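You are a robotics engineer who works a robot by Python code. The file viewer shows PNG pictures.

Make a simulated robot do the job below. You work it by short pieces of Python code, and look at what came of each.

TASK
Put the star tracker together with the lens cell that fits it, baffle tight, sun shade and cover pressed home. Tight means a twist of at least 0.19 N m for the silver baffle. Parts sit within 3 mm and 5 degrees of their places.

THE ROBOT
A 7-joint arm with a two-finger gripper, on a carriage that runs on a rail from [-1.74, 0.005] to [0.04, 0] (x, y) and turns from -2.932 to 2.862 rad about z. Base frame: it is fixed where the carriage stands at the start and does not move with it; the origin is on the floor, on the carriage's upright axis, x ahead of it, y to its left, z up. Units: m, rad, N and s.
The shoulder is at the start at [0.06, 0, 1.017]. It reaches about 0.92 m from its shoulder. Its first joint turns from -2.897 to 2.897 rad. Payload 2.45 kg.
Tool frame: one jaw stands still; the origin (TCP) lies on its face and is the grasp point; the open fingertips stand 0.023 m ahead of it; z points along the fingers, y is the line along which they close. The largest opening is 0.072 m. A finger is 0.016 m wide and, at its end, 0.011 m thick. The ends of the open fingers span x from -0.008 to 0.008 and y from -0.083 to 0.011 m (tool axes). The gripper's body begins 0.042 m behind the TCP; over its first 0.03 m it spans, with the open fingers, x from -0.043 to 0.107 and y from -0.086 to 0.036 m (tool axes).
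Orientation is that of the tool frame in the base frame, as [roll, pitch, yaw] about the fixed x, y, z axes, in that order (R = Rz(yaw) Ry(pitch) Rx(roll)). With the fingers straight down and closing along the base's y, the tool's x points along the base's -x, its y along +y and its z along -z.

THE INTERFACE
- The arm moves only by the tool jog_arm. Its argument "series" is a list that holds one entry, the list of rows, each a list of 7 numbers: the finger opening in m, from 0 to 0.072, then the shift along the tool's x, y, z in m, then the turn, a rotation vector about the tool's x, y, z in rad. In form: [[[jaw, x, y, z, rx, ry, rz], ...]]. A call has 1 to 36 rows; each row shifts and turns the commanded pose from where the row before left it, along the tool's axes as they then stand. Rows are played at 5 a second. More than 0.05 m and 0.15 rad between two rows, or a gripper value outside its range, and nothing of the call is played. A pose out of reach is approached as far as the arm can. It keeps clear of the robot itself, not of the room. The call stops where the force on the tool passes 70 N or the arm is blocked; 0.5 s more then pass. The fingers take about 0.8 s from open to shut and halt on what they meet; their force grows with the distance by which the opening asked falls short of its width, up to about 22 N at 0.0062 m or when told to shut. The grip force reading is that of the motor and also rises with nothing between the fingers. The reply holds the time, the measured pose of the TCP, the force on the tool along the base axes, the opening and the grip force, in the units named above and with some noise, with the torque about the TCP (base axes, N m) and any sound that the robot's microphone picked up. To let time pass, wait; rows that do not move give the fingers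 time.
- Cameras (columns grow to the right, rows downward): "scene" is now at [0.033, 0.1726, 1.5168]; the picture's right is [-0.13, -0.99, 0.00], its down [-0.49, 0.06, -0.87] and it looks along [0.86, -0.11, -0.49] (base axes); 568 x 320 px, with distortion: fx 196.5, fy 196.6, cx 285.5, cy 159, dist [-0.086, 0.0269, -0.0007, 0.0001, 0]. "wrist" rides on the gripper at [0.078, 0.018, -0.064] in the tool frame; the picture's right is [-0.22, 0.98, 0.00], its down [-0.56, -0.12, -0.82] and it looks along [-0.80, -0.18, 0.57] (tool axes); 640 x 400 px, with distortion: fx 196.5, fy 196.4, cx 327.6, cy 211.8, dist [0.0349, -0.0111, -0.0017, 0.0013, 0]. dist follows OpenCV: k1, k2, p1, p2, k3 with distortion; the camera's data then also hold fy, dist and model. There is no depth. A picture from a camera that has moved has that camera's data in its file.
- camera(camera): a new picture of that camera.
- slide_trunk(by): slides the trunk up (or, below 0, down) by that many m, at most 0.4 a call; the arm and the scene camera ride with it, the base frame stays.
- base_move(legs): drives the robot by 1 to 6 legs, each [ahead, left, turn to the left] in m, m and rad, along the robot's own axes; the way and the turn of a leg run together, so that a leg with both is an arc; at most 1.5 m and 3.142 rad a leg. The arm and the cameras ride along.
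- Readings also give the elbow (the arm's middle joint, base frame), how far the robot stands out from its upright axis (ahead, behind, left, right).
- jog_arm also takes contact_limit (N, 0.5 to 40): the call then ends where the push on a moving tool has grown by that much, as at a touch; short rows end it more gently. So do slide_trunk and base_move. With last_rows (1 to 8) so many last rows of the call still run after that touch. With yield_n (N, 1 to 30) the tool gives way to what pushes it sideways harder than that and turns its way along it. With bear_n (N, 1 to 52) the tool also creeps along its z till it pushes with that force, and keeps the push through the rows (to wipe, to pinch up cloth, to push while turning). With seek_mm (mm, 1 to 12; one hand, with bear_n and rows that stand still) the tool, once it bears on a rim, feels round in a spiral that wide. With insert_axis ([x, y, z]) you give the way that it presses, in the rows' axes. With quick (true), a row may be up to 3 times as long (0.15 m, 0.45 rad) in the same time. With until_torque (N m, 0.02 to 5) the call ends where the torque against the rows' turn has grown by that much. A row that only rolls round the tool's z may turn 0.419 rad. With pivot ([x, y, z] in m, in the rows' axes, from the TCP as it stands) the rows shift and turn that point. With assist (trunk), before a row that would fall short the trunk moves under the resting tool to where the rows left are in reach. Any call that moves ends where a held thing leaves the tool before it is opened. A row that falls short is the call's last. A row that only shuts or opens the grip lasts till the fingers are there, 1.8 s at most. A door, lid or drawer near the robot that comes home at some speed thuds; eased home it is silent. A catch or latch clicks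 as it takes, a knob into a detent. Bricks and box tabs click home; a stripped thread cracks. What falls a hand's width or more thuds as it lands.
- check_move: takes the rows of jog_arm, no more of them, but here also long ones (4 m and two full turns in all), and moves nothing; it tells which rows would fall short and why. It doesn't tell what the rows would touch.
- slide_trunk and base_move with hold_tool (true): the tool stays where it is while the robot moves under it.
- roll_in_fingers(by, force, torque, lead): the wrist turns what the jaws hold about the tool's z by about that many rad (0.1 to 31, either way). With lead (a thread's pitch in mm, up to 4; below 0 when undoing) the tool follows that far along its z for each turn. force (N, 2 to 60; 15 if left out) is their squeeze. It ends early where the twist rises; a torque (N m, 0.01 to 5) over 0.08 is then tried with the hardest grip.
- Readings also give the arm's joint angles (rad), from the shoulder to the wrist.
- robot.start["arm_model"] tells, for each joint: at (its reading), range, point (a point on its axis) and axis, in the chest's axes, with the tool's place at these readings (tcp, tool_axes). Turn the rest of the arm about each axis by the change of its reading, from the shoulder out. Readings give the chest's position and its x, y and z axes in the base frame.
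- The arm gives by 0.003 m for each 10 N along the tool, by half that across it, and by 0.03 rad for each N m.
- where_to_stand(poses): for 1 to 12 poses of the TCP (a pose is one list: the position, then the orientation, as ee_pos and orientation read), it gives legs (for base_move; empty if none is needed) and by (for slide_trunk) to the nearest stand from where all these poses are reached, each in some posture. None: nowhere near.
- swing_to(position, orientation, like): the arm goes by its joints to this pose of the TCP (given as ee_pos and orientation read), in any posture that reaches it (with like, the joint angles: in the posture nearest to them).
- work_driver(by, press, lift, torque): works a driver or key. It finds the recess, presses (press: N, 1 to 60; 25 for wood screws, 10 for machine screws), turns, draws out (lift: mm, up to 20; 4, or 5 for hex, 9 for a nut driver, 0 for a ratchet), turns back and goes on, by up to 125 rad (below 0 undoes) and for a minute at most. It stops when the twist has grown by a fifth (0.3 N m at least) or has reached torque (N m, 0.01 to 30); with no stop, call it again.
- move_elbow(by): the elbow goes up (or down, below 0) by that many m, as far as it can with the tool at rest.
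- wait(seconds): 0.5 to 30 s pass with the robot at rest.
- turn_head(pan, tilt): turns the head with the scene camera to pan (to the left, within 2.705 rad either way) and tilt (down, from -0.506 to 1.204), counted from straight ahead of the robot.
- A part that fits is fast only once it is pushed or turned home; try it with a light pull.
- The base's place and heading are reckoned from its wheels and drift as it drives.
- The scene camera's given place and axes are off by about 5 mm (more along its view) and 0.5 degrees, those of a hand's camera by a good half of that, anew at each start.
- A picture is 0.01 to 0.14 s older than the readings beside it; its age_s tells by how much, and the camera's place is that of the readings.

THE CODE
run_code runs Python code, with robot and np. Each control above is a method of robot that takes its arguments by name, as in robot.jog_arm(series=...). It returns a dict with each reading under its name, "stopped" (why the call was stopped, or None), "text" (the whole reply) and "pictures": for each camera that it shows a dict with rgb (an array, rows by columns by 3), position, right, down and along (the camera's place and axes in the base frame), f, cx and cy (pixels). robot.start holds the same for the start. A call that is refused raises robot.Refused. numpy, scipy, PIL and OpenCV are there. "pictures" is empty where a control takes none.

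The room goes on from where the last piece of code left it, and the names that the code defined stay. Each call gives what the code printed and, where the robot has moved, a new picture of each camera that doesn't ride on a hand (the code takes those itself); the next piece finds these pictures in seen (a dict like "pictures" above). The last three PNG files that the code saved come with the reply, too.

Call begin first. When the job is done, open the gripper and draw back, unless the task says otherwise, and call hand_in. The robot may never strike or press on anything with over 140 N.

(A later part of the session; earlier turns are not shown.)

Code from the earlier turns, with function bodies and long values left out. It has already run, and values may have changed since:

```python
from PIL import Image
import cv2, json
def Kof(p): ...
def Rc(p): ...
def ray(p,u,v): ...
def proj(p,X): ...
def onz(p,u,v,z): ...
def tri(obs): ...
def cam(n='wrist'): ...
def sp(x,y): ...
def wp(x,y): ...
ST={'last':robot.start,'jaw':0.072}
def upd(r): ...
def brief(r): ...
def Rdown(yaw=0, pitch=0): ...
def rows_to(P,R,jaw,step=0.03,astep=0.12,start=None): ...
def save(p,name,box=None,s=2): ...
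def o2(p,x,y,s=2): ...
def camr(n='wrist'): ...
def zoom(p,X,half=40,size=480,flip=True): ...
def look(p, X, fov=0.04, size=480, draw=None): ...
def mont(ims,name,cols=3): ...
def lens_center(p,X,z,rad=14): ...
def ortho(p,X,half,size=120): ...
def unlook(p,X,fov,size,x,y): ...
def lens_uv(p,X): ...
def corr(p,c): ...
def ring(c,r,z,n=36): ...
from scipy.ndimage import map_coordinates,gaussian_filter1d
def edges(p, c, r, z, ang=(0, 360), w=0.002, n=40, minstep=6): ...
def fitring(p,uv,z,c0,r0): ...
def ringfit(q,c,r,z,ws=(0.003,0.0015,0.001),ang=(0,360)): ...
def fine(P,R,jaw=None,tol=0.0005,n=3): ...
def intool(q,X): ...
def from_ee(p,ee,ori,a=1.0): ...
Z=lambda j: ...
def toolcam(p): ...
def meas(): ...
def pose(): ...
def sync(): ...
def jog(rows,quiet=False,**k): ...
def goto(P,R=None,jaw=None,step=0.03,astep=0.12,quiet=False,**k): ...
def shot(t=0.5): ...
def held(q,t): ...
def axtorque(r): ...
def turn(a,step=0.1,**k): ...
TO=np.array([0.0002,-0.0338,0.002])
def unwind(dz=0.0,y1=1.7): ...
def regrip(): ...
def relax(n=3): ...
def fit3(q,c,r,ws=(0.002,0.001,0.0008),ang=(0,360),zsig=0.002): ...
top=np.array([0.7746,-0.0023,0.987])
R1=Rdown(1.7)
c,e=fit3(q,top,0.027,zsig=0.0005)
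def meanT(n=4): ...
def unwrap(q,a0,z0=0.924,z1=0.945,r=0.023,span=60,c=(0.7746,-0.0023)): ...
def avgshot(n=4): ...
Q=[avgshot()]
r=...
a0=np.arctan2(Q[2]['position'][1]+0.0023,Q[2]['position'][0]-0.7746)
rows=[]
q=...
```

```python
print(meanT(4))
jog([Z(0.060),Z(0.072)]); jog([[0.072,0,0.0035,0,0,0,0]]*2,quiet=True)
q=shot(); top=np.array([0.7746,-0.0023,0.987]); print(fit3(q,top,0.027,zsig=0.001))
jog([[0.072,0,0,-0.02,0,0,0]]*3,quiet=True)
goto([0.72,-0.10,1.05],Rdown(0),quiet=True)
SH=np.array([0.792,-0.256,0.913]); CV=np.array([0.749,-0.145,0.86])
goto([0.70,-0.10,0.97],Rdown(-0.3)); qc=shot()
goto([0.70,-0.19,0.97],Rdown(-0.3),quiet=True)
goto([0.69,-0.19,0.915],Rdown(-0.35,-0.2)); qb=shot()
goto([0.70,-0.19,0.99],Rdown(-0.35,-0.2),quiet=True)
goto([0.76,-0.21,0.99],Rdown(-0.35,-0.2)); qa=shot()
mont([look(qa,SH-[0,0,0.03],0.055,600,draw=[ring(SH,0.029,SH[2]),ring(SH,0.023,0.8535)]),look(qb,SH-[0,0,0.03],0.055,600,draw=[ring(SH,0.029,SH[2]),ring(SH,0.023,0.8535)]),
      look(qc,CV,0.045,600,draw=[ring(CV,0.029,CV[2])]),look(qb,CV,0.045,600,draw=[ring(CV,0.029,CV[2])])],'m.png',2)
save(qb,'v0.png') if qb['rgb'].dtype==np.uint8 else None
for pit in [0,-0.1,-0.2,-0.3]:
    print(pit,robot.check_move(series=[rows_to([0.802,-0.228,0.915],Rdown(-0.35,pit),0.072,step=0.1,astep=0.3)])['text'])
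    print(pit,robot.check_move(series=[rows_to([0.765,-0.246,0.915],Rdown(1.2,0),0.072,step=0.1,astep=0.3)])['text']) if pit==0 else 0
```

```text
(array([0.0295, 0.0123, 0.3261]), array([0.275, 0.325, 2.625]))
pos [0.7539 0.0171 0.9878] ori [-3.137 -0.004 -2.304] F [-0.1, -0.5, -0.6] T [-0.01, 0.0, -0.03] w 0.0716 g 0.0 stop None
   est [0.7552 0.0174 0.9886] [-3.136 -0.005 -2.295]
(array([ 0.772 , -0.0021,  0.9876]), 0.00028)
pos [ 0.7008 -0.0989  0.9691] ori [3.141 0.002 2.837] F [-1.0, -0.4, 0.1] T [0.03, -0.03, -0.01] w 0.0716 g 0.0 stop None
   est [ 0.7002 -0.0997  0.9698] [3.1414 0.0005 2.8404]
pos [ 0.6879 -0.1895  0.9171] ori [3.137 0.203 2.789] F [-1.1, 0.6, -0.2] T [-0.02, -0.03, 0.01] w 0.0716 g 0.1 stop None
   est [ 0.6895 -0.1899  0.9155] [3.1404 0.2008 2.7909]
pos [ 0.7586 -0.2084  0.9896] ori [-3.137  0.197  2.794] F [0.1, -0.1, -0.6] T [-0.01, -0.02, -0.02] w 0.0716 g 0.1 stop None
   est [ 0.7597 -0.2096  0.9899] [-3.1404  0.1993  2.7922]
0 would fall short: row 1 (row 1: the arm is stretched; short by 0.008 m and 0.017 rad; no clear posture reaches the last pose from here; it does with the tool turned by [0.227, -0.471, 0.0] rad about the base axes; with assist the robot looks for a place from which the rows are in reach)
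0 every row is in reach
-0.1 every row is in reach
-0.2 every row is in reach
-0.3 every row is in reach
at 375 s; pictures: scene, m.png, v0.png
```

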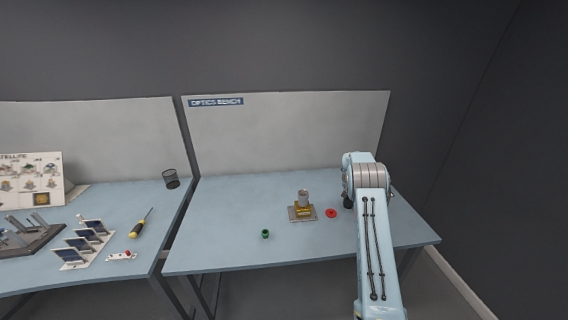

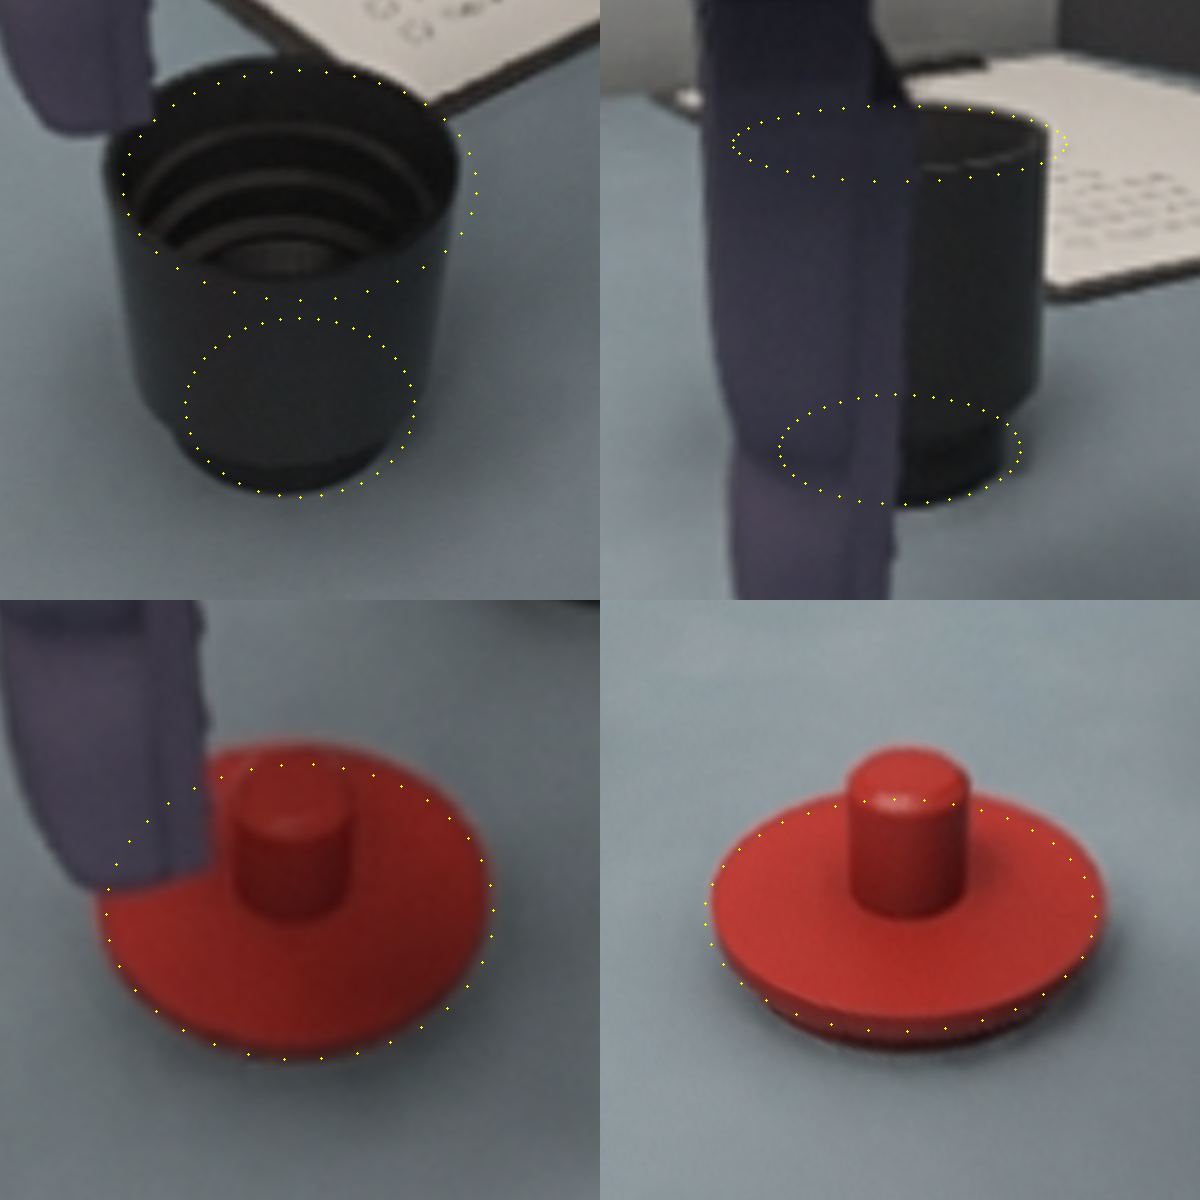

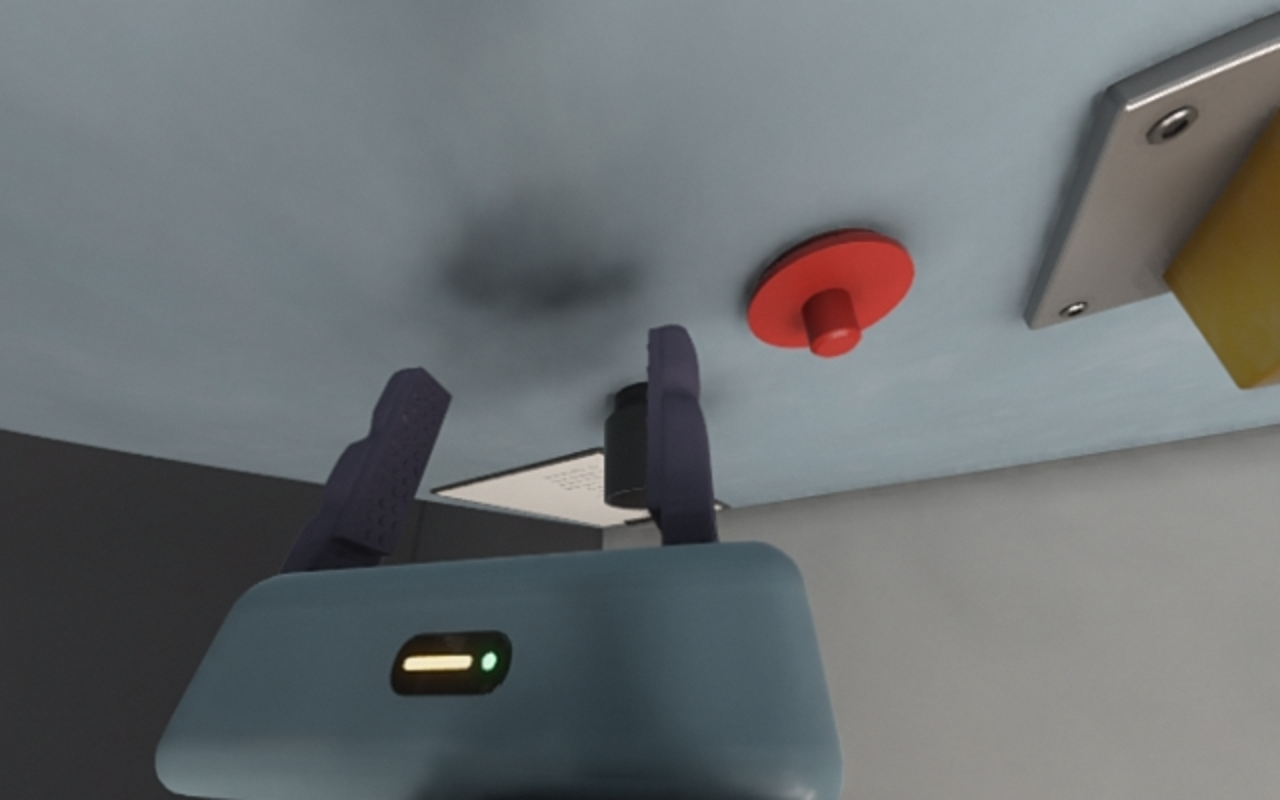

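```python
SH=np.array([0.7945,-0.2535,0.9145]); R2=Rdown(1.23); TS=np.array([0,-0.036,0.0])
P=SH+[0,0,0.045]-R2.apply(TS)
print(robot.check_move(series=[rows_to([0.74,-0.23,0.99],R2,0.072)])['text'])
goto([0.74,-0.23,0.99],R2,quiet=True); r=goto(P,R2,step=0.01); print(r['joint angles'])
q=shot()
for z in [0.913,0.9145,0.916]: print(z,ringfit(q,SH,0.029,z,ws=(0.003,0.002,0.001),ang=(90,270)))
def bright(im,g=0.6): return (255*(im/255.)**g).astype(np.uint8)
mont([bright(look(q,SH-[0,0,0.025],0.055,900,draw=[ring(SH,0.029,SH[2],72),ring(SH,0.029,SH[2]-0.047,72),ring(SH,0.023,0.8535,72)]))],'m.png',1)
```

```text
every row is in reach
pos [ 0.7624 -0.2424  0.9602] ori [-3.142  0.001 -1.918] F [-0.2, 0.7, -0.1] T [-0.02, 0.02, -0.04] w 0.0716 g 0.0 stop None
   est [ 0.761  -0.2417  0.9597] [ 3.1415  0.0003 -1.9132]
[0.396, 1.173, 0.155, 0.731, -0.579, 1.48, -1.939]
0.913 (array([ 0.7966, -0.2534,  0.0301]), np.float64(0.00014))
0.9145 (array([ 0.7955, -0.2542,  0.0297]), np.float64(0.00015))
0.916 (array([ 0.7945, -0.255 ,  0.0293]), np.float64(0.00015))
at 380 s; pictures: scene, m.png
```

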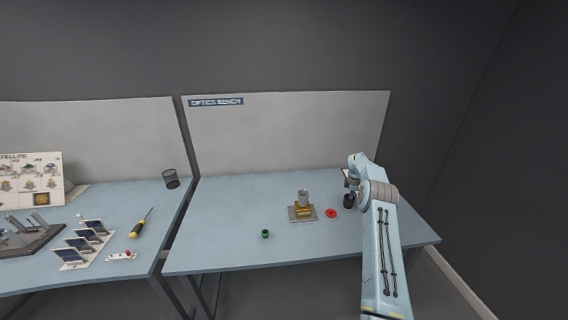

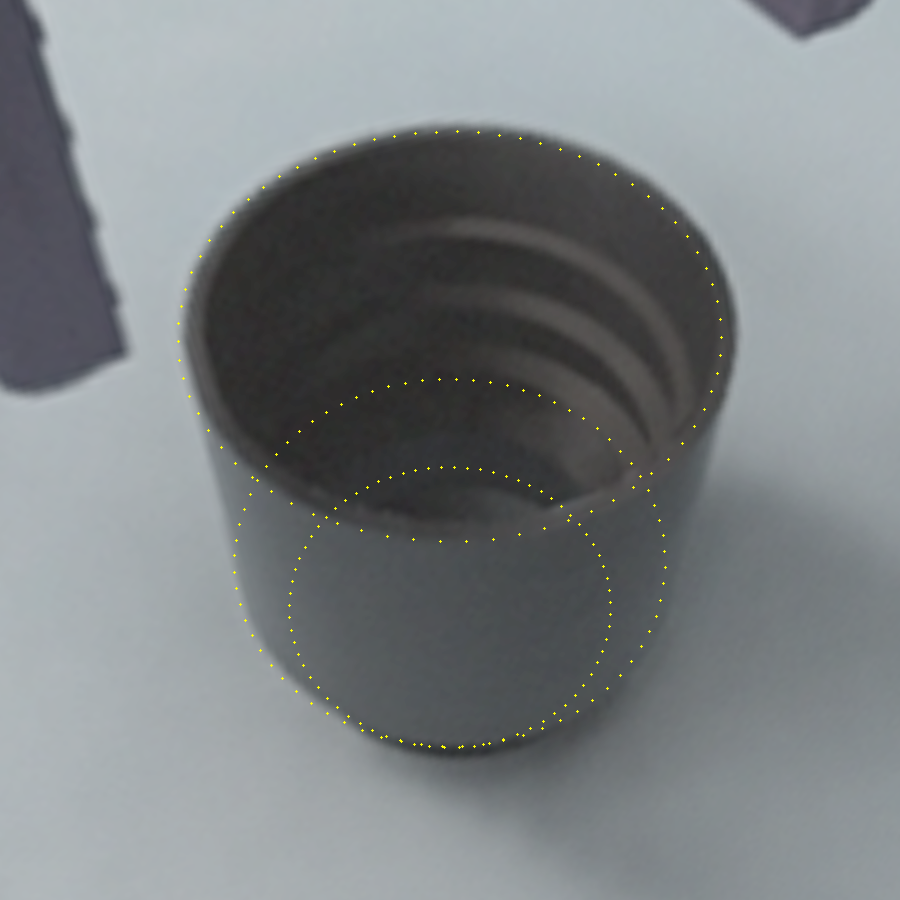

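```python
SH=np.array([0.7953,-0.2543,0.915]); TS=np.array([0,-0.0355,-0.003])
goto(SH+[0,0,0.03]-R2.apply(TS),R2,step=0.01,quiet=True)
r=goto(SH-R2.apply(TS),R2,step=0.005,contact_limit=3)
q=shot(); x,e=ringfit(q,SH,0.0295,SH[2],ws=(0.002,0.001),ang=(90,270)); print(x,e,intool(q,[x[0],x[1],SH[2]])); print(fit3(q,SH,0.0295,zsig=0.001))
mont([bright(look(q,SH-[0,0,0.025],0.055,900,draw=[ring(SH,0.0295,SH[2],72),ring(SH,0.0295,SH[2]-0.047,72),ring(SH,0.023,0.8535,72)]))],'m.png',1)
```

```text
pos [ 0.762  -0.2411  0.9098] ori [ 3.14  -0.003 -1.909] F [-0.1, 0.8, -0.2] T [-0.02, 0.01, 0.02] w 0.0716 g 0.1 stop None
   est [ 0.7619 -0.2421  0.9114] [ 3.1412 -0.0008 -1.9109]
[ 0.7951 -0.2542  0.0299] 0.00018 [ 0.0003 -0.0353 -0.0036]
(array([ 0.7953, -0.2539,  0.9151]), 0.00016)
at 383 s; pictures: scene, m.png
```

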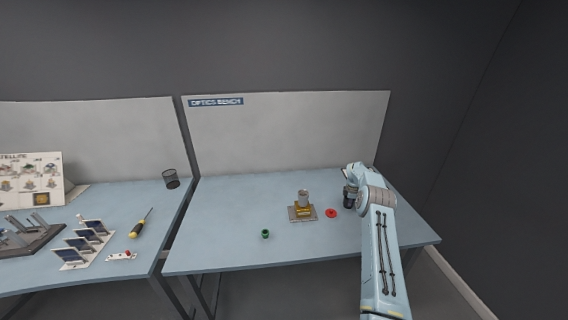

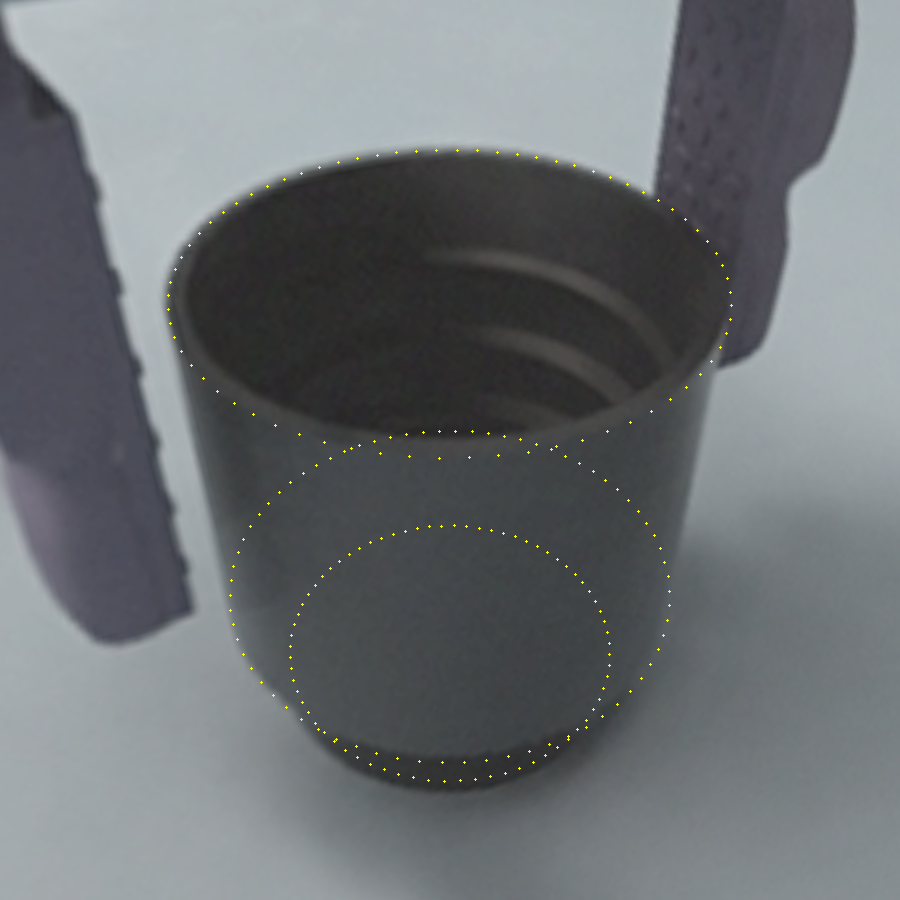

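```python
jog([[0.072,0,-0.0026,0,0,0,0]]*2+[Z(0.072)],quiet=True)
jog([Z(0.067),Z(0.063),Z(0.059),Z(0.055),Z(0.051)],quiet=True); r=jog([Z(0.0)])
p,R=pose()
goto(p+[-0.002,0,0.012],R2,step=0.004,quiet=True)
goto(p+[-0.03,0.01,0.07],R2,step=0.02,quiet=True)
goto([0.72,-0.17,1.07],R2,step=0.025)
q=shot(); TH=np.array([0.0003,-0.0295,-0.0036]); c=held(q,TH); c2,e=fit3(q,c,0.0295,zsig=0.001); print(intool(q,c2),e)
ims=[bright(look(q,c-[0,0,0.03],0.05,700,draw=[ring(c,0.0295,c[2],72),ring(c,0.0235,c[2]-0.062,72)]))]
BT=np.array([0.7746,-0.0023,0.987])
r=goto(BT+[0,0,0.062+0.022]-R2.apply(TH),R2,step=0.02); print(r['joint angles'])
q=shot(); c=held(q,TH)
print(ringfit(q,BT,0.027,BT[2],ws=(0.002,0.001),ang=(-70,70)),c)
ims+=[bright(look(q,BT+[0,0,0.01],0.05,700,draw=[ring(c,0.0235,c[2]-0.062,72),ring(BT,0.027,BT[2],72)]))]
mont(ims,'m.png',2)
```

```text
pos [ 0.7686 -0.2444  0.9125] ori [-3.14  -0.002 -1.913] F [-0.1, -0.2, 0.1] T [0.0, -0.04, 0.03] w 0.0578 g 21.3 stop None
   est [ 0.7672 -0.244   0.9116] [ 3.1406 -0.0011 -1.9105]
pos [ 0.7212 -0.1691  1.0704] ori [ 3.141 -0.002 -1.913] F [-0.2, 0.7, -0.9] T [0.04, 0.0, -0.01] w 0.0578 g 20.9 stop None
   est [ 0.7203 -0.1698  1.0701] [ 3.1414 -0.0005 -1.9119]
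[ 0.0002 -0.0295 -0.0034] 0.00016
pos [0.747  0.0075 1.0694] ori [-3.14  -0.002 -1.915] F [1.0, -0.6, -0.5] T [0.01, -0.01, -0.04] w 0.0578 g 21.0 stop None
   est [0.7469 0.0078 1.0679] [-3.1412 -0.0005 -1.9124]
[0.066, 0.866, 0.171, 1.047, -0.564, 1.47, -1.56]
(array([ 0.7753, -0.001 ,  0.0281]), np.float64(0.00012)) [ 0.7746 -0.0024  1.0715]
at 393 s; pictures: scene, m.png
```

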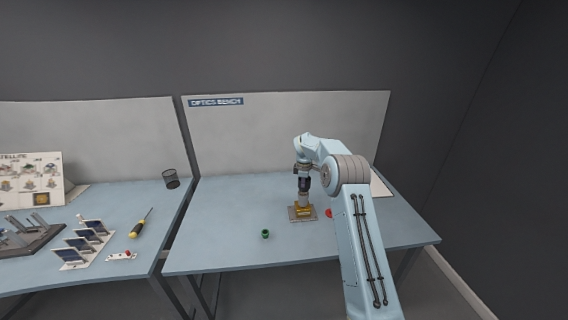

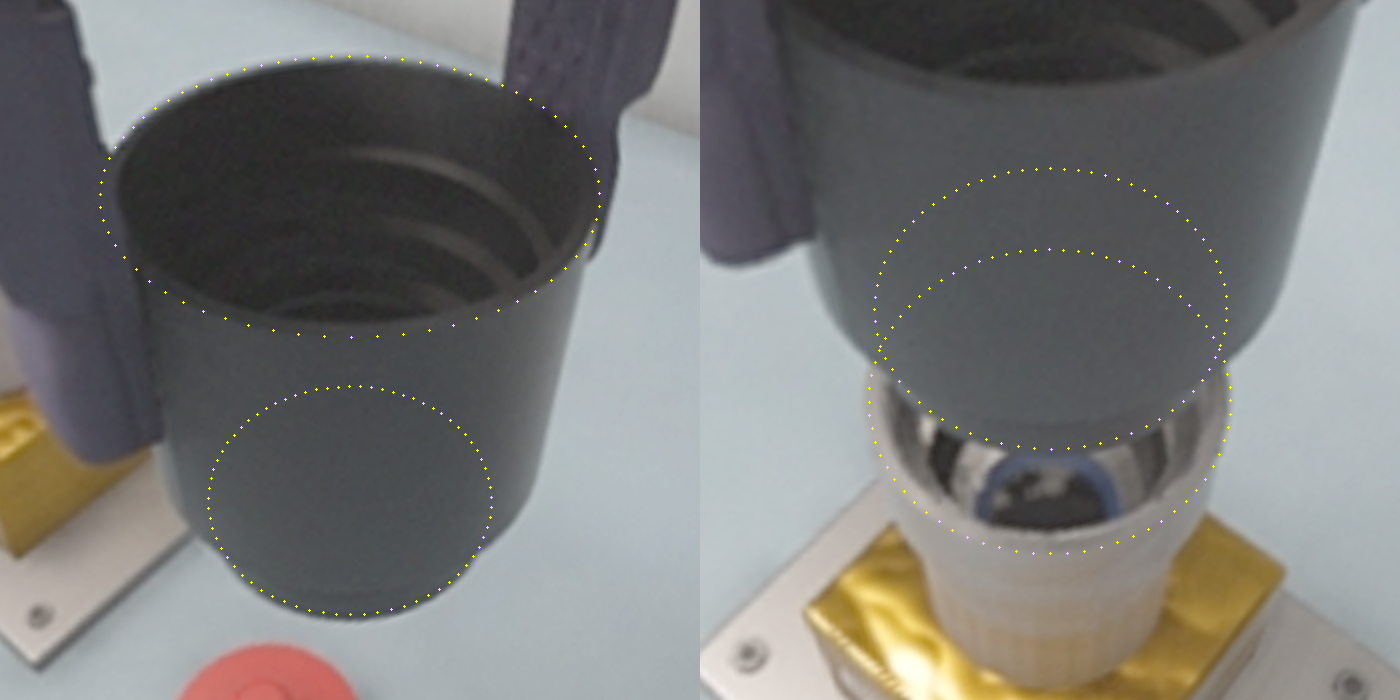

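```python
r=jog([[0,0,0,0.004,0,0,0]]*4,contact_limit=3)
q=shot(); c=held(q,TH); print(c)
ims=[bright(look(q,BT+[0,0,0.01],0.05,600,draw=[ring(c,0.0235,c[2]-0.062,72),ring(BT,0.027,BT[2],72)]))]
r=jog([[0,0,0,0.0015,0,0,0]]*18,contact_limit=4)
q=shot(); c=held(q,TH); print(c,'bottom',c[2]-0.062)
ims+=[bright(look(q,BT+[0,0,0.01],0.05,600,draw=[ring(c,0.0295,c[2],72),ring(BT,0.027,BT[2],72)]))]
ims.append(look(cam('scene'),BT,0.1,600))
mont(ims,'m.png',3)
```

```text
pos [0.7482 0.0078 1.0528] ori [ 3.141  0.    -1.915] F [0.2, 0.2, -1.1] T [0.02, 0.04, 0.0] w 0.0578 g 21.0 stop None
   est [0.7472 0.0078 1.0521] [-3.1414 -0.0004 -1.9131]
[ 0.7749 -0.0024  1.0557]
pos [0.7484 0.0086 1.0346] ori [ 3.142  0.    -1.912] F [0.2, 3.1, 0.1] T [-0.01, 0.03, 0.05] w 0.0578 g 21.4 stop stopped in row 14: the force on the tool changed by as much as was asked; the commanded pose now lies on the row's line, as far along as the tool got
   est [0.7484 0.0086 1.0346] [-3.1412  0.     -1.912 ]
[ 0.7761 -0.0016  1.0382] bottom 0.9762120164200927
at 398 s; pictures: scene, m.png
```

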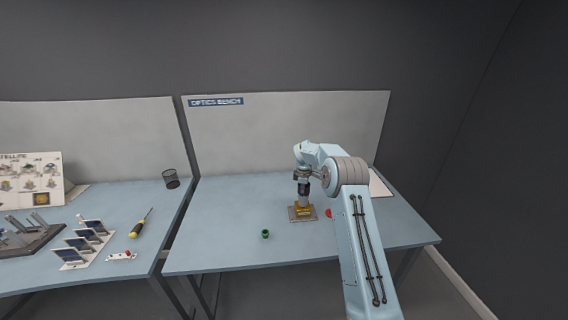

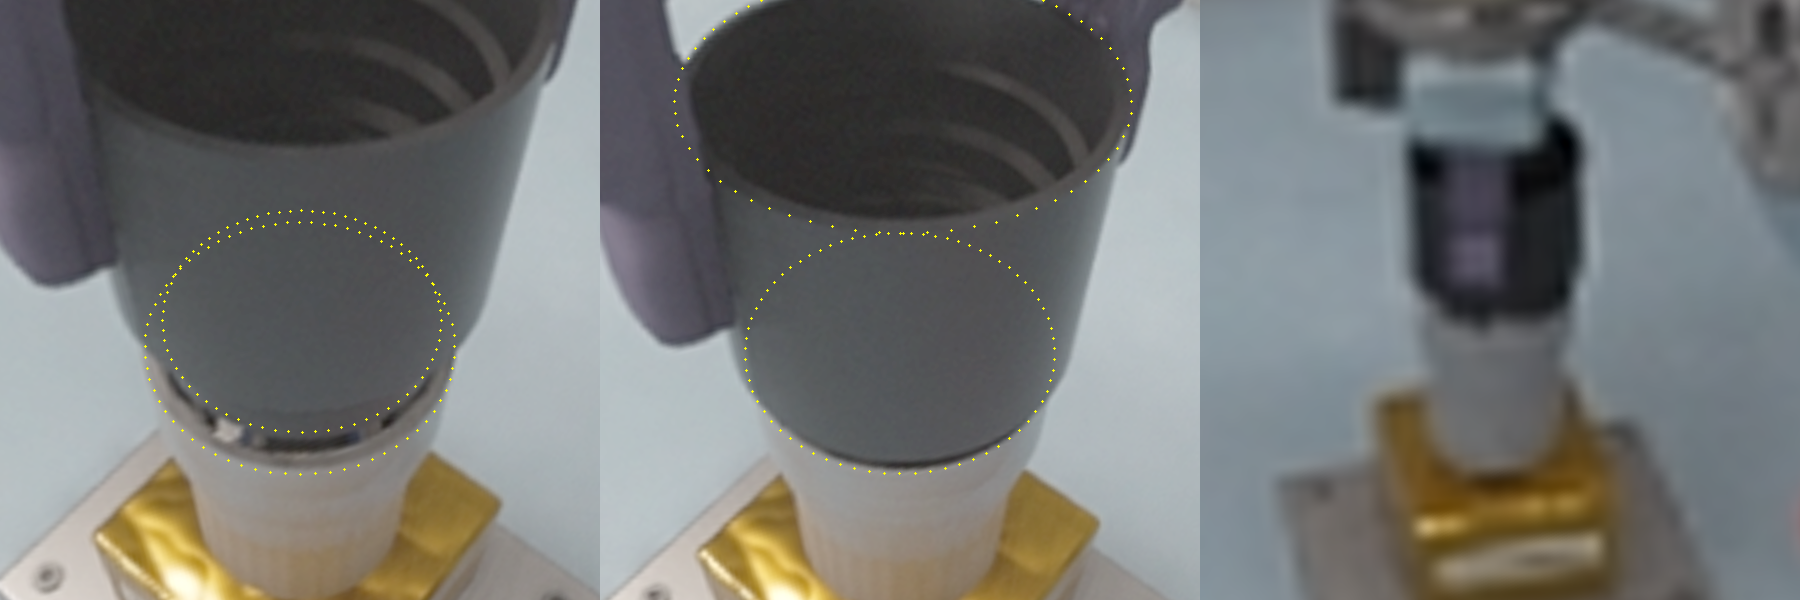

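```python
KEYS={'clock','ee_pos','orientation','contact_force','torque','gripper_width','grasp_force','joint angles','elbow','joints allow a turn about the tool\'s z of','trunk travel left (down, up)','robot x, y, heading','stands out','chest position','chest axes','head pan, tilt','mean force'}
def extra(r): return [l for l in r['text'].split('\n') if l.split(':')[0] not in KEYS]
relax(2)
for i in range(12):
    r=jog([[0,0,0,0.001,0,0,0],Z(0),Z(0),Z(0)],quiet=True)
    print(i,r['ee_pos'],r.get('mean force'),r['contact_force'],r['torque'],r['gripper_width'],extra(r))
    if r['contact_force'][2]>24 or r['stopped']: break
q=shot(); c=held(q,TH); c2,e=fit3(q,c,0.0295,zsig=0.003); print(intool(q,c2),c2,e)
mont([bright(look(q,BT+[0,0,0.025],0.05,700,draw=[ring(c,0.0295,c[2],72),ring(BT,0.027,BT[2],72)]))],'m.png',1)
```

```text
side [0.71 2.96 0.  ]
0 [0.7484, 0.0086, 1.0347] [1.11, 2.47, 2.17] [1.5, 2.4, 1.8] [0.05, 0.04, 0.06] 0.0578 []
1 [0.7484, 0.0086, 1.0347] [0.83, 0.9, 4.05] [-0.2, 1.0, 4.1] [0.02, 0.09, 0.14] 0.0578 []
2 [0.7485, 0.0086, 1.0346] [-1.72, 1.27, 6.06] [-3.2, 1.0, 6.6] [0.0, 0.08, 0.08] 0.0578 []
3 [0.7485, 0.0086, 1.0346] [-2.57, 1.12, 7.6] [-2.7, 0.5, 7.7] [0.0, 0.05, 0.1] 0.0578 []
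4 [0.7484, 0.0086, 1.0345] [-2.79, 0.91, 9.21] [-2.8, 1.8, 9.5] [0.0, 0.02, 0.1] 0.0578 []
5 [0.7483, 0.0086, 1.0343] [-0.26, 1.01, 10.74] [0.7, 1.6, 11.1] [-0.02, -0.01, 0.13] 0.0578 []
6 [0.7483, 0.0086, 1.0342] [-0.3, 0.83, 12.58] [0.6, 0.6, 12.3] [-0.03, -0.04, 0.13] 0.0578 []
7 [0.7482, 0.0086, 1.0341] [-0.65, 0.75, 14.4] [-0.6, 0.8, 13.8] [-0.06, -0.05, 0.21] 0.0578 []
8 [0.7479, 0.0074, 1.0357] [-1.2, 1.21, 16.2] [-1.0, 0.7, 15.8] [-0.08, -0.12, 0.15] 0.0578 []
9 [0.7472, 0.0082, 1.0321] [-1.03, 0.84, 12.62] [-0.5, 0.9, 12.2] [0.01, 0.0, 0.18] 0.0578 []
10 [0.7472, 0.0082, 1.0321] [-0.57, 0.92, 12.28] [-1.0, 1.2, 12.6] [-0.04, 0.0, 0.18] 0.0578 []
11 [0.7471, 0.0082, 1.032] [-1.0, 0.69, 14.6] [-0.3, 0.8, 13.7] [-0.08, -0.01, 0.22] 0.0578 []
[ 0.0041 -0.0276 -0.0063] [ 0.7722 -0.0048  1.0368] 0.00031
at 412 s; pictures: scene, m.png
```

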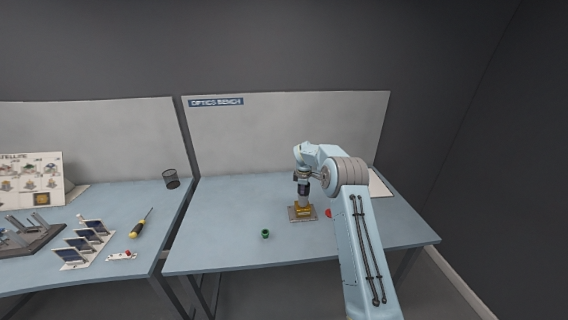

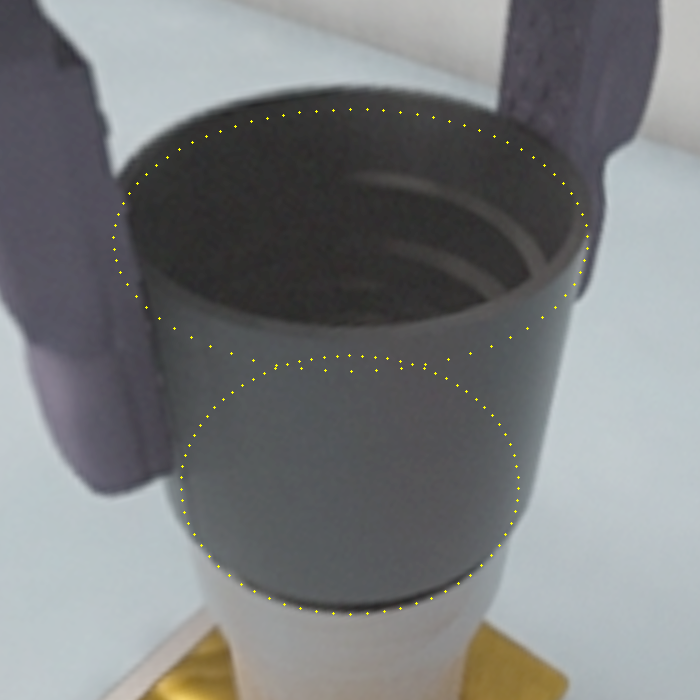

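```python
r=jog([[0,0,0,-0.002,0,0,0]]*4+[Z(0)]*2)
jog([Z(0.064),Z(0.072)],quiet=True); sync(); jog([[0.072,0,0.003,0,0,0,0]]*2,quiet=True)
jog([[0.072,0,0,-0.0125,0,0,0]]*4)
goto([0.66,0.04,1.08],Rdown(0.0),quiet=True)
goto([0.685,0.07,0.975],Rdown(0,-0.45)); q=shot()
ST_=np.array([0.7746,-0.0023,1.038])
mont([bright(look(q,BT+[0,0,0.01],0.06,900,draw=[ring(ST_,0.0295,ST_[2],72),ring(BT,0.027,BT[2],72)]))],'m.png',1); qside1=q; print(q['position'])
```

```text
pos [0.7473 0.0082 1.032 ] ori [-3.136  0.004 -1.908] F [-0.2, 0.7, 1.7] T [-0.01, -0.21, 0.18] w 0.0578 g 21.1 stop None
   est [0.7473 0.0082 1.032 ] [-3.136  0.004 -1.908]
pos [0.7402 0.0113 1.0811] ori [ 3.14   0.002 -1.915] F [-0.6, -0.6, 0.3] T [-0.02, 0.03, 0.0] w 0.0719 g 0.1 stop None
   est [0.742  0.0099 1.0812] [ 3.14    0.0035 -1.915 ]
pos [0.683  0.0703 0.9748] ori [-3.139  0.449 -3.14 ] F [-0.4, -1.0, 0.3] T [0.05, -0.02, 0.0] w 0.0719 g 0.1 stop None
   est [0.6845 0.0701 0.975 ] [-3.1409  0.4498 -3.1412]
[0.5828 0.0889 0.9975]
at 421 s; pictures: scene, m.png
```

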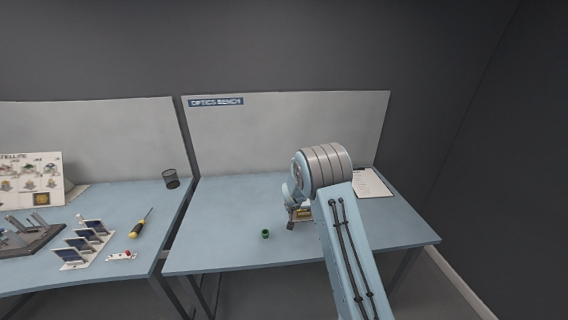

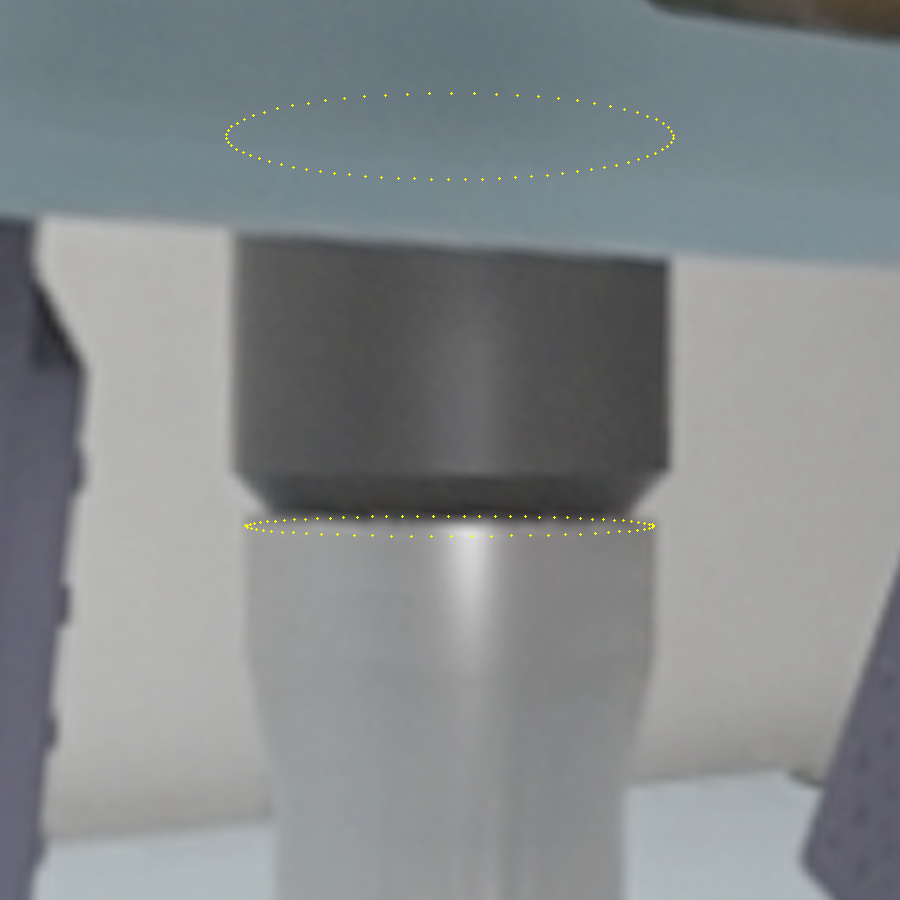

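```python
goto([0.67,0.05,1.09],Rdown(0),quiet=True)
R3=Rdown(1.23); TP=np.array([0,-0.024,0.0215])
goto(ST_+[0,0,0.035]-R3.apply(TP),R3,0.048,quiet=True)
goto(ST_+[0,0,0.02]-R3.apply(TP),R3,0.048,step=0.008,quiet=True)
goto(ST_+[0,0,0.008]-R3.apply(TP),R3,0.048,step=0.005,contact_limit=3)
q=shot(); c2,e=fit3(q,ST_,0.0295,zsig=0.002); print(c2,e,intool(q,c2))
ims=[bright(look(q,ST_,0.05,700,draw=[ring(ST_,0.0295,ST_[2],72)]))]
r=jog([[0.048,0,0,0.001,0,0,0]]*14,contact_limit=3)
q=shot(); c2,e=fit3(q,ST_,0.0295,zsig=0.002); print(c2,e,intool(q,c2))
ims+=[bright(look(q,ST_,0.05,700,draw=[ring(ST_,0.0295,ST_[2],72)]))]
mont(ims,'m.png',2)
```

```text
pos [0.7522 0.0054 1.0682] ori [ 3.141 -0.001 -1.916] F [0.7, 0.0, 0.1] T [0.03, 0.04, 0.01] w 0.0481 g 0.0 stop None
   est [0.752  0.0056 1.0677] [ 3.1414 -0.0002 -1.9127]
[ 0.7756 -0.0014  1.038 ] 0.00011 [-0.0013 -0.0246  0.0297]
pos [0.7521 0.006  1.0614] ori [ 3.141 -0.001 -1.916] F [0.6, -0.5, 1.3] T [0.0, -0.03, 0.03] w 0.0481 g 0.1 stop stopped in row 9: the force on the tool changed by as much as was asked; the commanded pose now lies on the row's line, as far along as the tool got
   est [0.7521 0.006  1.0614] [ 3.141 -0.001 -1.916]
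[ 0.7756 -0.0011  1.0385] 0.0001 [-0.0013 -0.0245  0.0229]
at 430 s; pictures: scene, m.png
```

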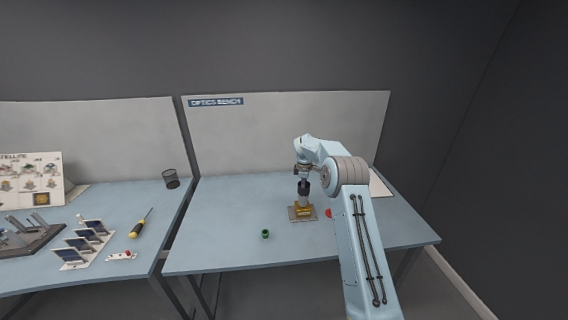

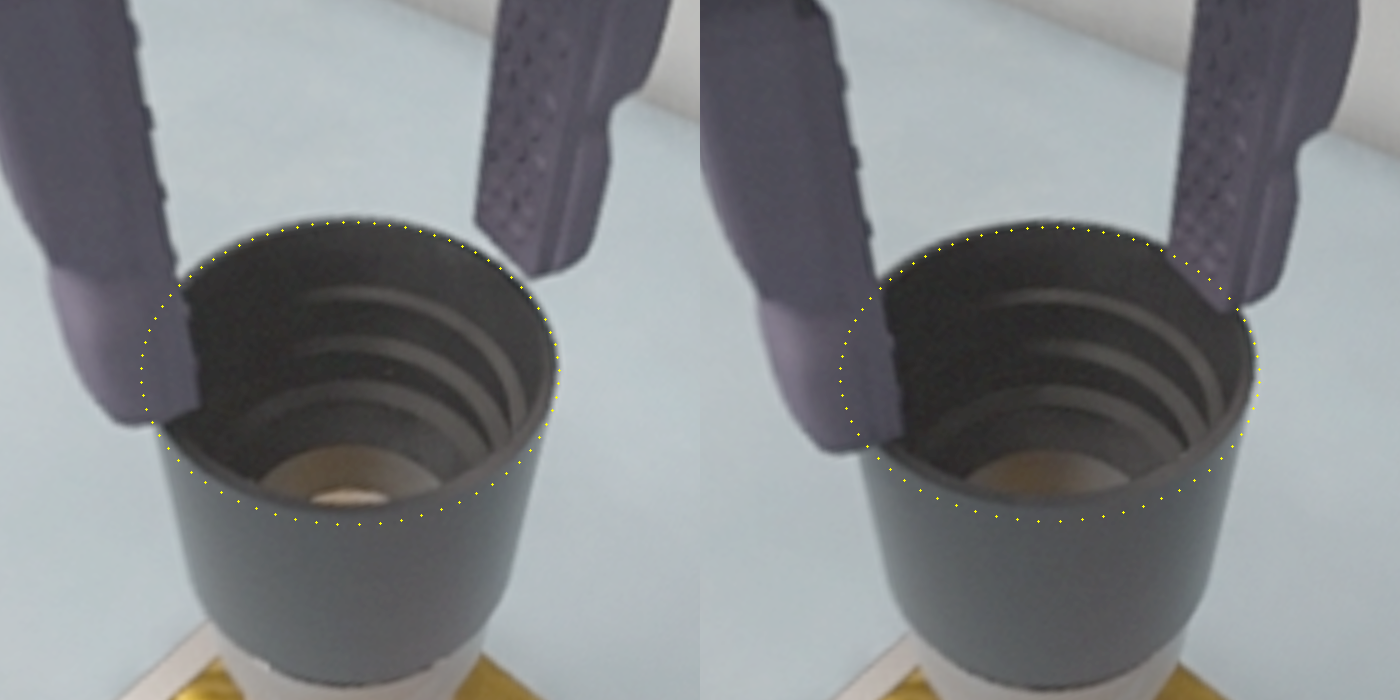

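```python
tot=0
for i in range(20):
    r=jog([[0.048,0,0,0.0015,0,0,0],Z(0.048),Z(0.048),Z(0.048)],quiet=True); tot+=0.0015
    print(i,r['ee_pos'],r.get('mean force'),r['torque'],r['gripper_width'],extra(r))
    if r['mean force'][2]>34 or r['stopped']: break
q=shot(); print(extra(ST['last']))
ims=[bright(look(q,ST_,0.05,700,draw=[ring(ST_,0.0295,ST_[2],72)]))]
n=int(np.ceil(tot/0.003)); r=jog([[0.048,0,0,-tot/n,0,0,0]]*n+[Z(0.048)]*3); print(extra(r))
mont(ims,'m.png',1)
```

```text
0 [0.752, 0.006, 1.0614] [-0.08, -0.07, 3.46] [0.01, 0.01, 0.02] 0.0481 []
1 [0.752, 0.0061, 1.0613] [0.57, 0.01, 5.94] [-0.01, -0.03, 0.01] 0.0481 []
2 [0.7519, 0.0061, 1.0613] [0.65, -0.29, 8.01] [-0.03, 0.03, 0.0] 0.0481 []
3 [0.7518, 0.0061, 1.0613] [3.33, -0.37, 9.41] [0.01, -0.05, -0.01] 0.0481 []
4 [0.7518, 0.006, 1.0613] [1.99, 1.61, 13.11] [0.04, 0.02, -0.01] 0.0481 []
5 [0.7517, 0.006, 1.0613] [4.07, 1.3, 15.08] [0.03, -0.03, -0.01] 0.0481 []
6 [0.7517, 0.006, 1.0612] [1.46, 1.19, 18.36] [0.05, 0.0, 0.04] 0.0481 []
7 [0.7517, 0.0061, 1.0612] [0.82, -0.17, 20.23] [0.0, 0.06, 0.03] 0.0481 []
8 [0.7517, 0.0061, 1.0612] [1.13, -0.12, 23.8] [0.02, 0.05, 0.03] 0.0481 []
9 [0.7517, 0.0061, 1.0612] [1.12, -0.18, 25.92] [0.06, 0.08, -0.01] 0.0481 []
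10 [0.7516, 0.0061, 1.0612] [0.77, -0.69, 27.4] [0.04, 0.05, 0.01] 0.0481 []
11 [0.7516, 0.0061, 1.0611] [0.61, -0.72, 31.18] [0.06, 0.09, 0.0] 0.0481 []
12 [0.7521, 0.0065, 1.061] [1.07, -0.78, 34.98] [0.04, 0.09, -0.02] 0.0481 []
[]
pos [0.7508 0.0051 1.0612] ori [-3.139  0.001 -1.907] F [0.3, -0.3, -0.1] T [-0.02, 0.04, -0.05] w 0.0481 g 0.0 stop None
   est [0.7508 0.0051 1.0612] [-3.139  0.001 -1.907]
[]
at 444 s; pictures: scene, m.png
```

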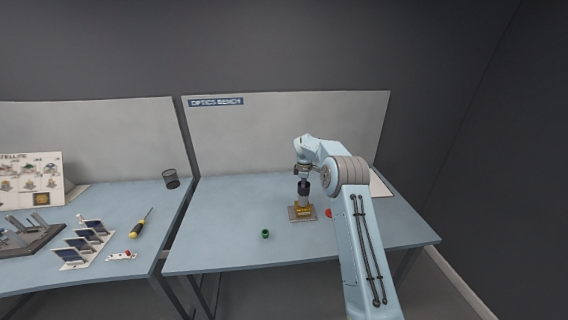

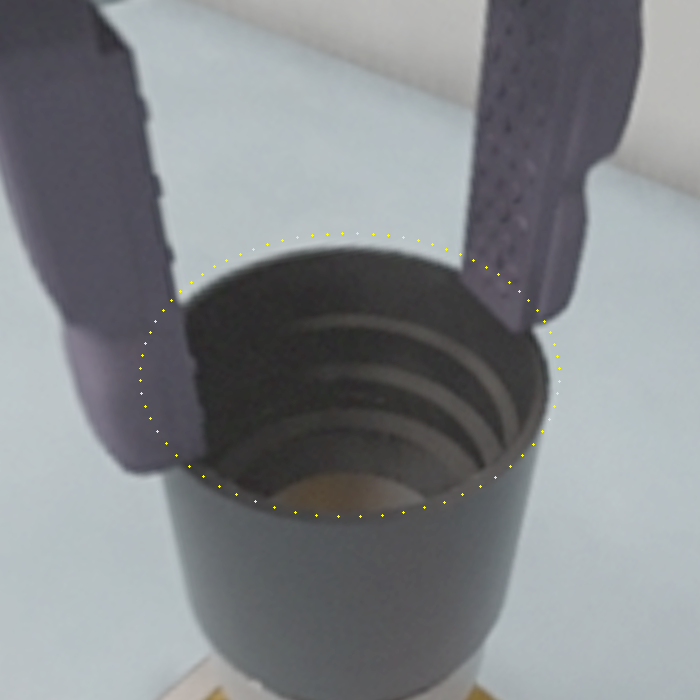

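```python
jog([[0.048,0,0,-0.005,0,0,0]]*2,quiet=True); jog([Z(0.072)],quiet=True)
ST_=np.array([0.7748,-0.002,1.038]); TS=np.array([0,-0.0355,-0.002])
goto(ST_+[0,0,0.035]-R3.apply(TS),R3,0.072,step=0.005,quiet=True)
goto(ST_-R3.apply(TS),R3,0.072,step=0.005,contact_limit=3)
q=shot(); c2,e=fit3(q,ST_,0.0295,zsig=0.001); t=intool(q,c2); print(c2,e,t)
jog([[0.072,0,(t[1]+0.0297)/2,0,0,0,0]]*2+[Z(0.072)],quiet=True)
jog([Z(0.067),Z(0.063),Z(0.059),Z(0.055),Z(0.051)],quiet=True); r=jog([Z(0.0)]); relax(2)
tot=0
for i in range(5):
    r=jog([[0,0,0,-0.001,0,0,0],Z(0),Z(0),Z(0)],quiet=True); tot+=0.001
    print(i,r['ee_pos'],r.get('mean force'),r['torque'],r['gripper_width'],extra(r))
    if r['mean force'][2]<-4 or r['stopped']: break
r=jog([[0,0,0,tot,0,0,0]]+[Z(0)]*3); print(r['mean force'],extra(r))
```

```text
pos [0.741  0.0107 1.0352] ori [-3.14  -0.001 -1.915] F [0.1, 0.2, -0.3] T [0.01, 0.04, -0.01] w 0.0721 g 0.0 stop None
   est [0.7413 0.0101 1.0358] [-3.1412 -0.0003 -1.9124]
[ 0.7754 -0.0015  1.0386] 0.0002 [-0.0006 -0.0361 -0.0028]
pos [0.7472 0.0089 1.0366] ori [-3.138 -0.001 -1.915] F [1.0, 0.2, 0.4] T [-0.04, 0.02, -0.03] w 0.058 g 21.3 stop None
   est [0.7472 0.0082 1.036 ] [-3.1409 -0.0004 -1.9131]
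side [0.88 0.25 0.  ]
0 [0.7472, 0.0089, 1.0366] [-0.17, -0.05, -2.5] [0.01, 0.01, 0.02] 0.058 []
1 [0.7473, 0.0089, 1.0366] [-0.74, -0.01, -5.12] [-0.02, -0.01, -0.02] 0.058 []
pos [0.7472 0.0089 1.0366] ori [-3.14  -0.001 -1.915] F [0.0, -0.3, -1.4] T [-0.01, 0.02, 0.03] w 0.058 g 21.3 stop None
   est [0.7472 0.0086 1.0358] [-3.1404 -0.0008 -1.9142]
[-0.78, -0.13, -0.22] []
at 454 s; pictures: scene
```

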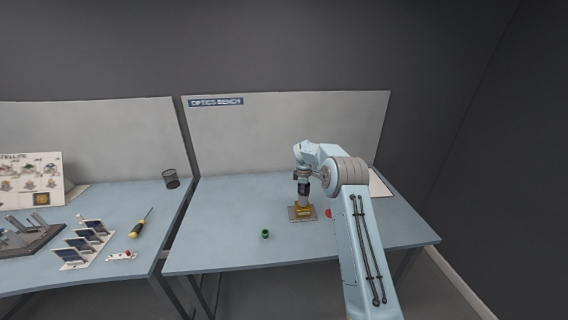

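```python
jog([Z(0.064),Z(0.072)],quiet=True); jog([[0.072,0,0.003,0,0,0,0]]*2,quiet=True)
jog([[0.072,0,0,-0.0125,0,0,0]]*4,quiet=True)
goto([0.73,-0.13,1.085],Rdown(0.6),quiet=True)
goto([0.73,-0.145,1.0],Rdown(0.6),quiet=True)
CV=np.array([0.7495,-0.1455,0.863]); R4=Rdown(1.23)
goto(CV+[0,0,0.065]-R4.apply([0,-0.02,0]),R4,0.04,step=0.02); q=shot()
print(fit3(q,CV,0.0295,ang=(60,300),zsig=0.002))
for z in [0.861,0.863,0.865]: print(z,ringfit(q,CV,0.0295,z,ang=(80,280)))
mont([look(q,CV,0.04,900,draw=[ring(CV,0.0295,CV[2],72),ring(CV,0.0085,CV[2]),ring(CV,0.0085,CV[2]+0.019)])],'m.png',1)
```

```text
pos [ 0.7311 -0.1385  0.9295] ori [ 3.14  -0.001 -1.908] F [0.1, -0.7, 0.1] T [-0.02, 0.0, -0.02] w 0.0401 g 0.1 stop None
   est [ 0.7308 -0.1387  0.9284] [ 3.1412 -0.0003 -1.9107]
(array([ 0.7496, -0.1453,  0.8617]), 0.0001)
0.861 (array([ 0.75  , -0.1449,  0.0296]), np.float64(0.0001))
0.863 (array([ 0.749 , -0.1459,  0.0292]), np.float64(0.0001))
0.865 (array([ 0.7481, -0.1469,  0.0287]), np.float64(9e-05))
at 462 s; pictures: scene, m.png
```

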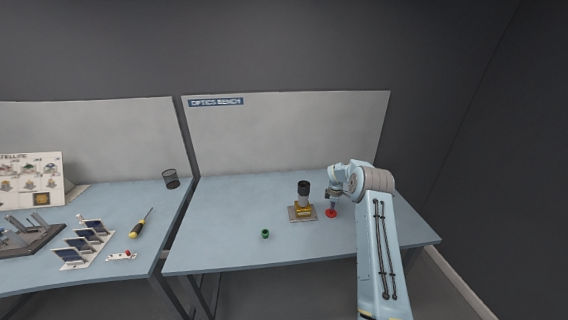

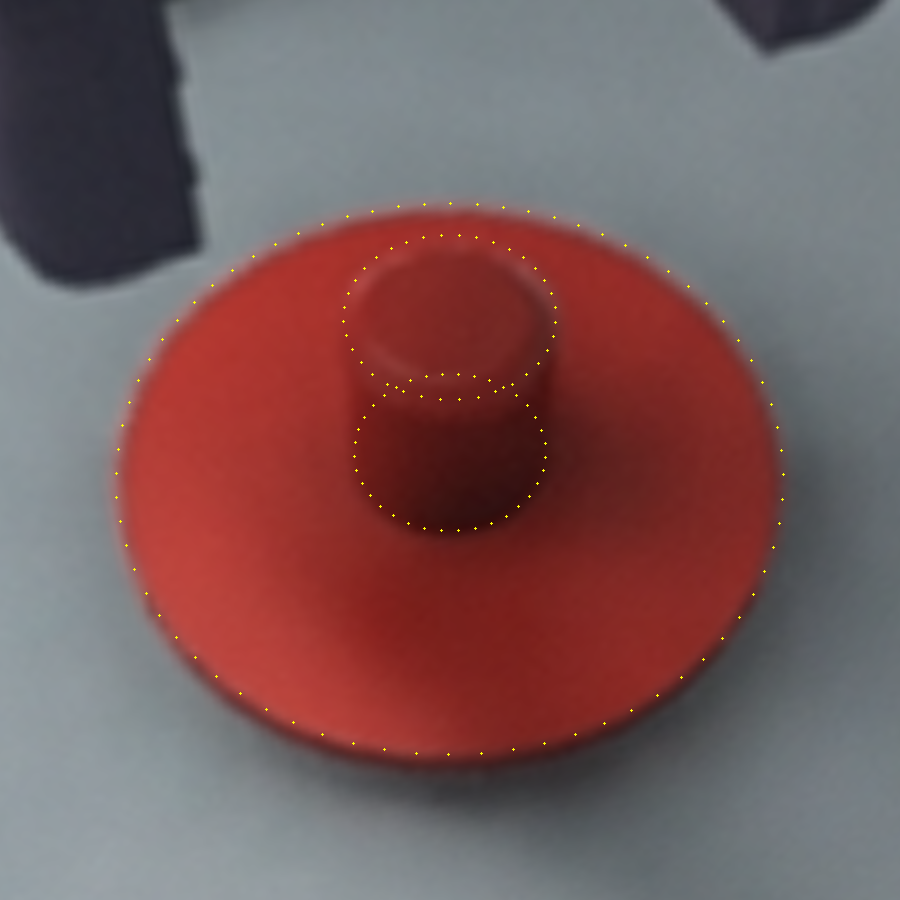

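```python
CV=np.array([0.7495,-0.1454,0.862]); TC=np.array([0,-0.014,0.0245])
goto(CV+[0,0,0.025]-R4.apply(TC),R4,0.032,step=0.006,quiet=True)
r=goto(CV-R4.apply(TC),R4,0.032,step=0.004,contact_limit=3)
q=shot(); c2,e=fit3(q,CV,0.0294,ang=(-80,200),zsig=0.001); t=intool(q,c2); print(c2,e,t)
ims=[look(q,CV,0.04,700,draw=[ring(c2,0.0294,c2[2],72),ring(c2,0.009,c2[2])])]
jog([[0.032,0,(t[1]+0.0095)/2,0,0,0,0]]*2+[Z(0.032)],quiet=True)
jog([Z(0.026),Z(0.022),Z(0.018),Z(0.014),Z(0.010)],quiet=True); r=jog([Z(0.0)])
jog([[0,0,0,-0.005,0,0,0]]*2+[[0,0,0,-0.025,0,0,0]]*2)
q=shot(); c2,e=fit3(q,held(q,[t[0],-0.0085,t[2]]),0.0294,ang=(-80,200),zsig=0.001); TC=intool(q,c2); print(TC,e)
ims+=[look(q,c2,0.04,700,draw=[ring(c2,0.0294,c2[2],72),ring(c2,0.009,c2[2])])]
mont(ims,'m.png',2)
```

```text
pos [ 0.7384 -0.1425  0.8875] ori [ 3.138  0.001 -1.91 ] F [0.2, -0.1, 0.2] T [0.0, -0.02, 0.01] w 0.0321 g 0.2 stop None
   est [ 0.7368 -0.1412  0.8868] [ 3.1407  0.0002 -1.9112]
[ 0.7497 -0.1441  0.8633] 0.00014 [-0.0015 -0.0131  0.0234]
pos [ 0.7415 -0.1424  0.8852] ori [ 3.14   0.001 -1.91 ] F [0.3, -0.3, 0.3] T [-0.03, 0.01, -0.03] w 0.0165 g 22.1 stop None
   est [ 0.7405 -0.1424  0.8863] [ 3.1405  0.0004 -1.9109]
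pos [ 0.7414 -0.1409  0.946 ] ori [ 3.14   0.001 -1.91 ] F [-0.1, -0.4, -1.1] T [-0.01, -0.01, 0.02] w 0.0165 g 21.8 stop None
   est [ 0.7408 -0.1421  0.9463] [ 3.1404  0.0006 -1.9107]
[-0.0003 -0.008   0.0224] 0.00017
at 470 s; pictures: scene, m.png
```

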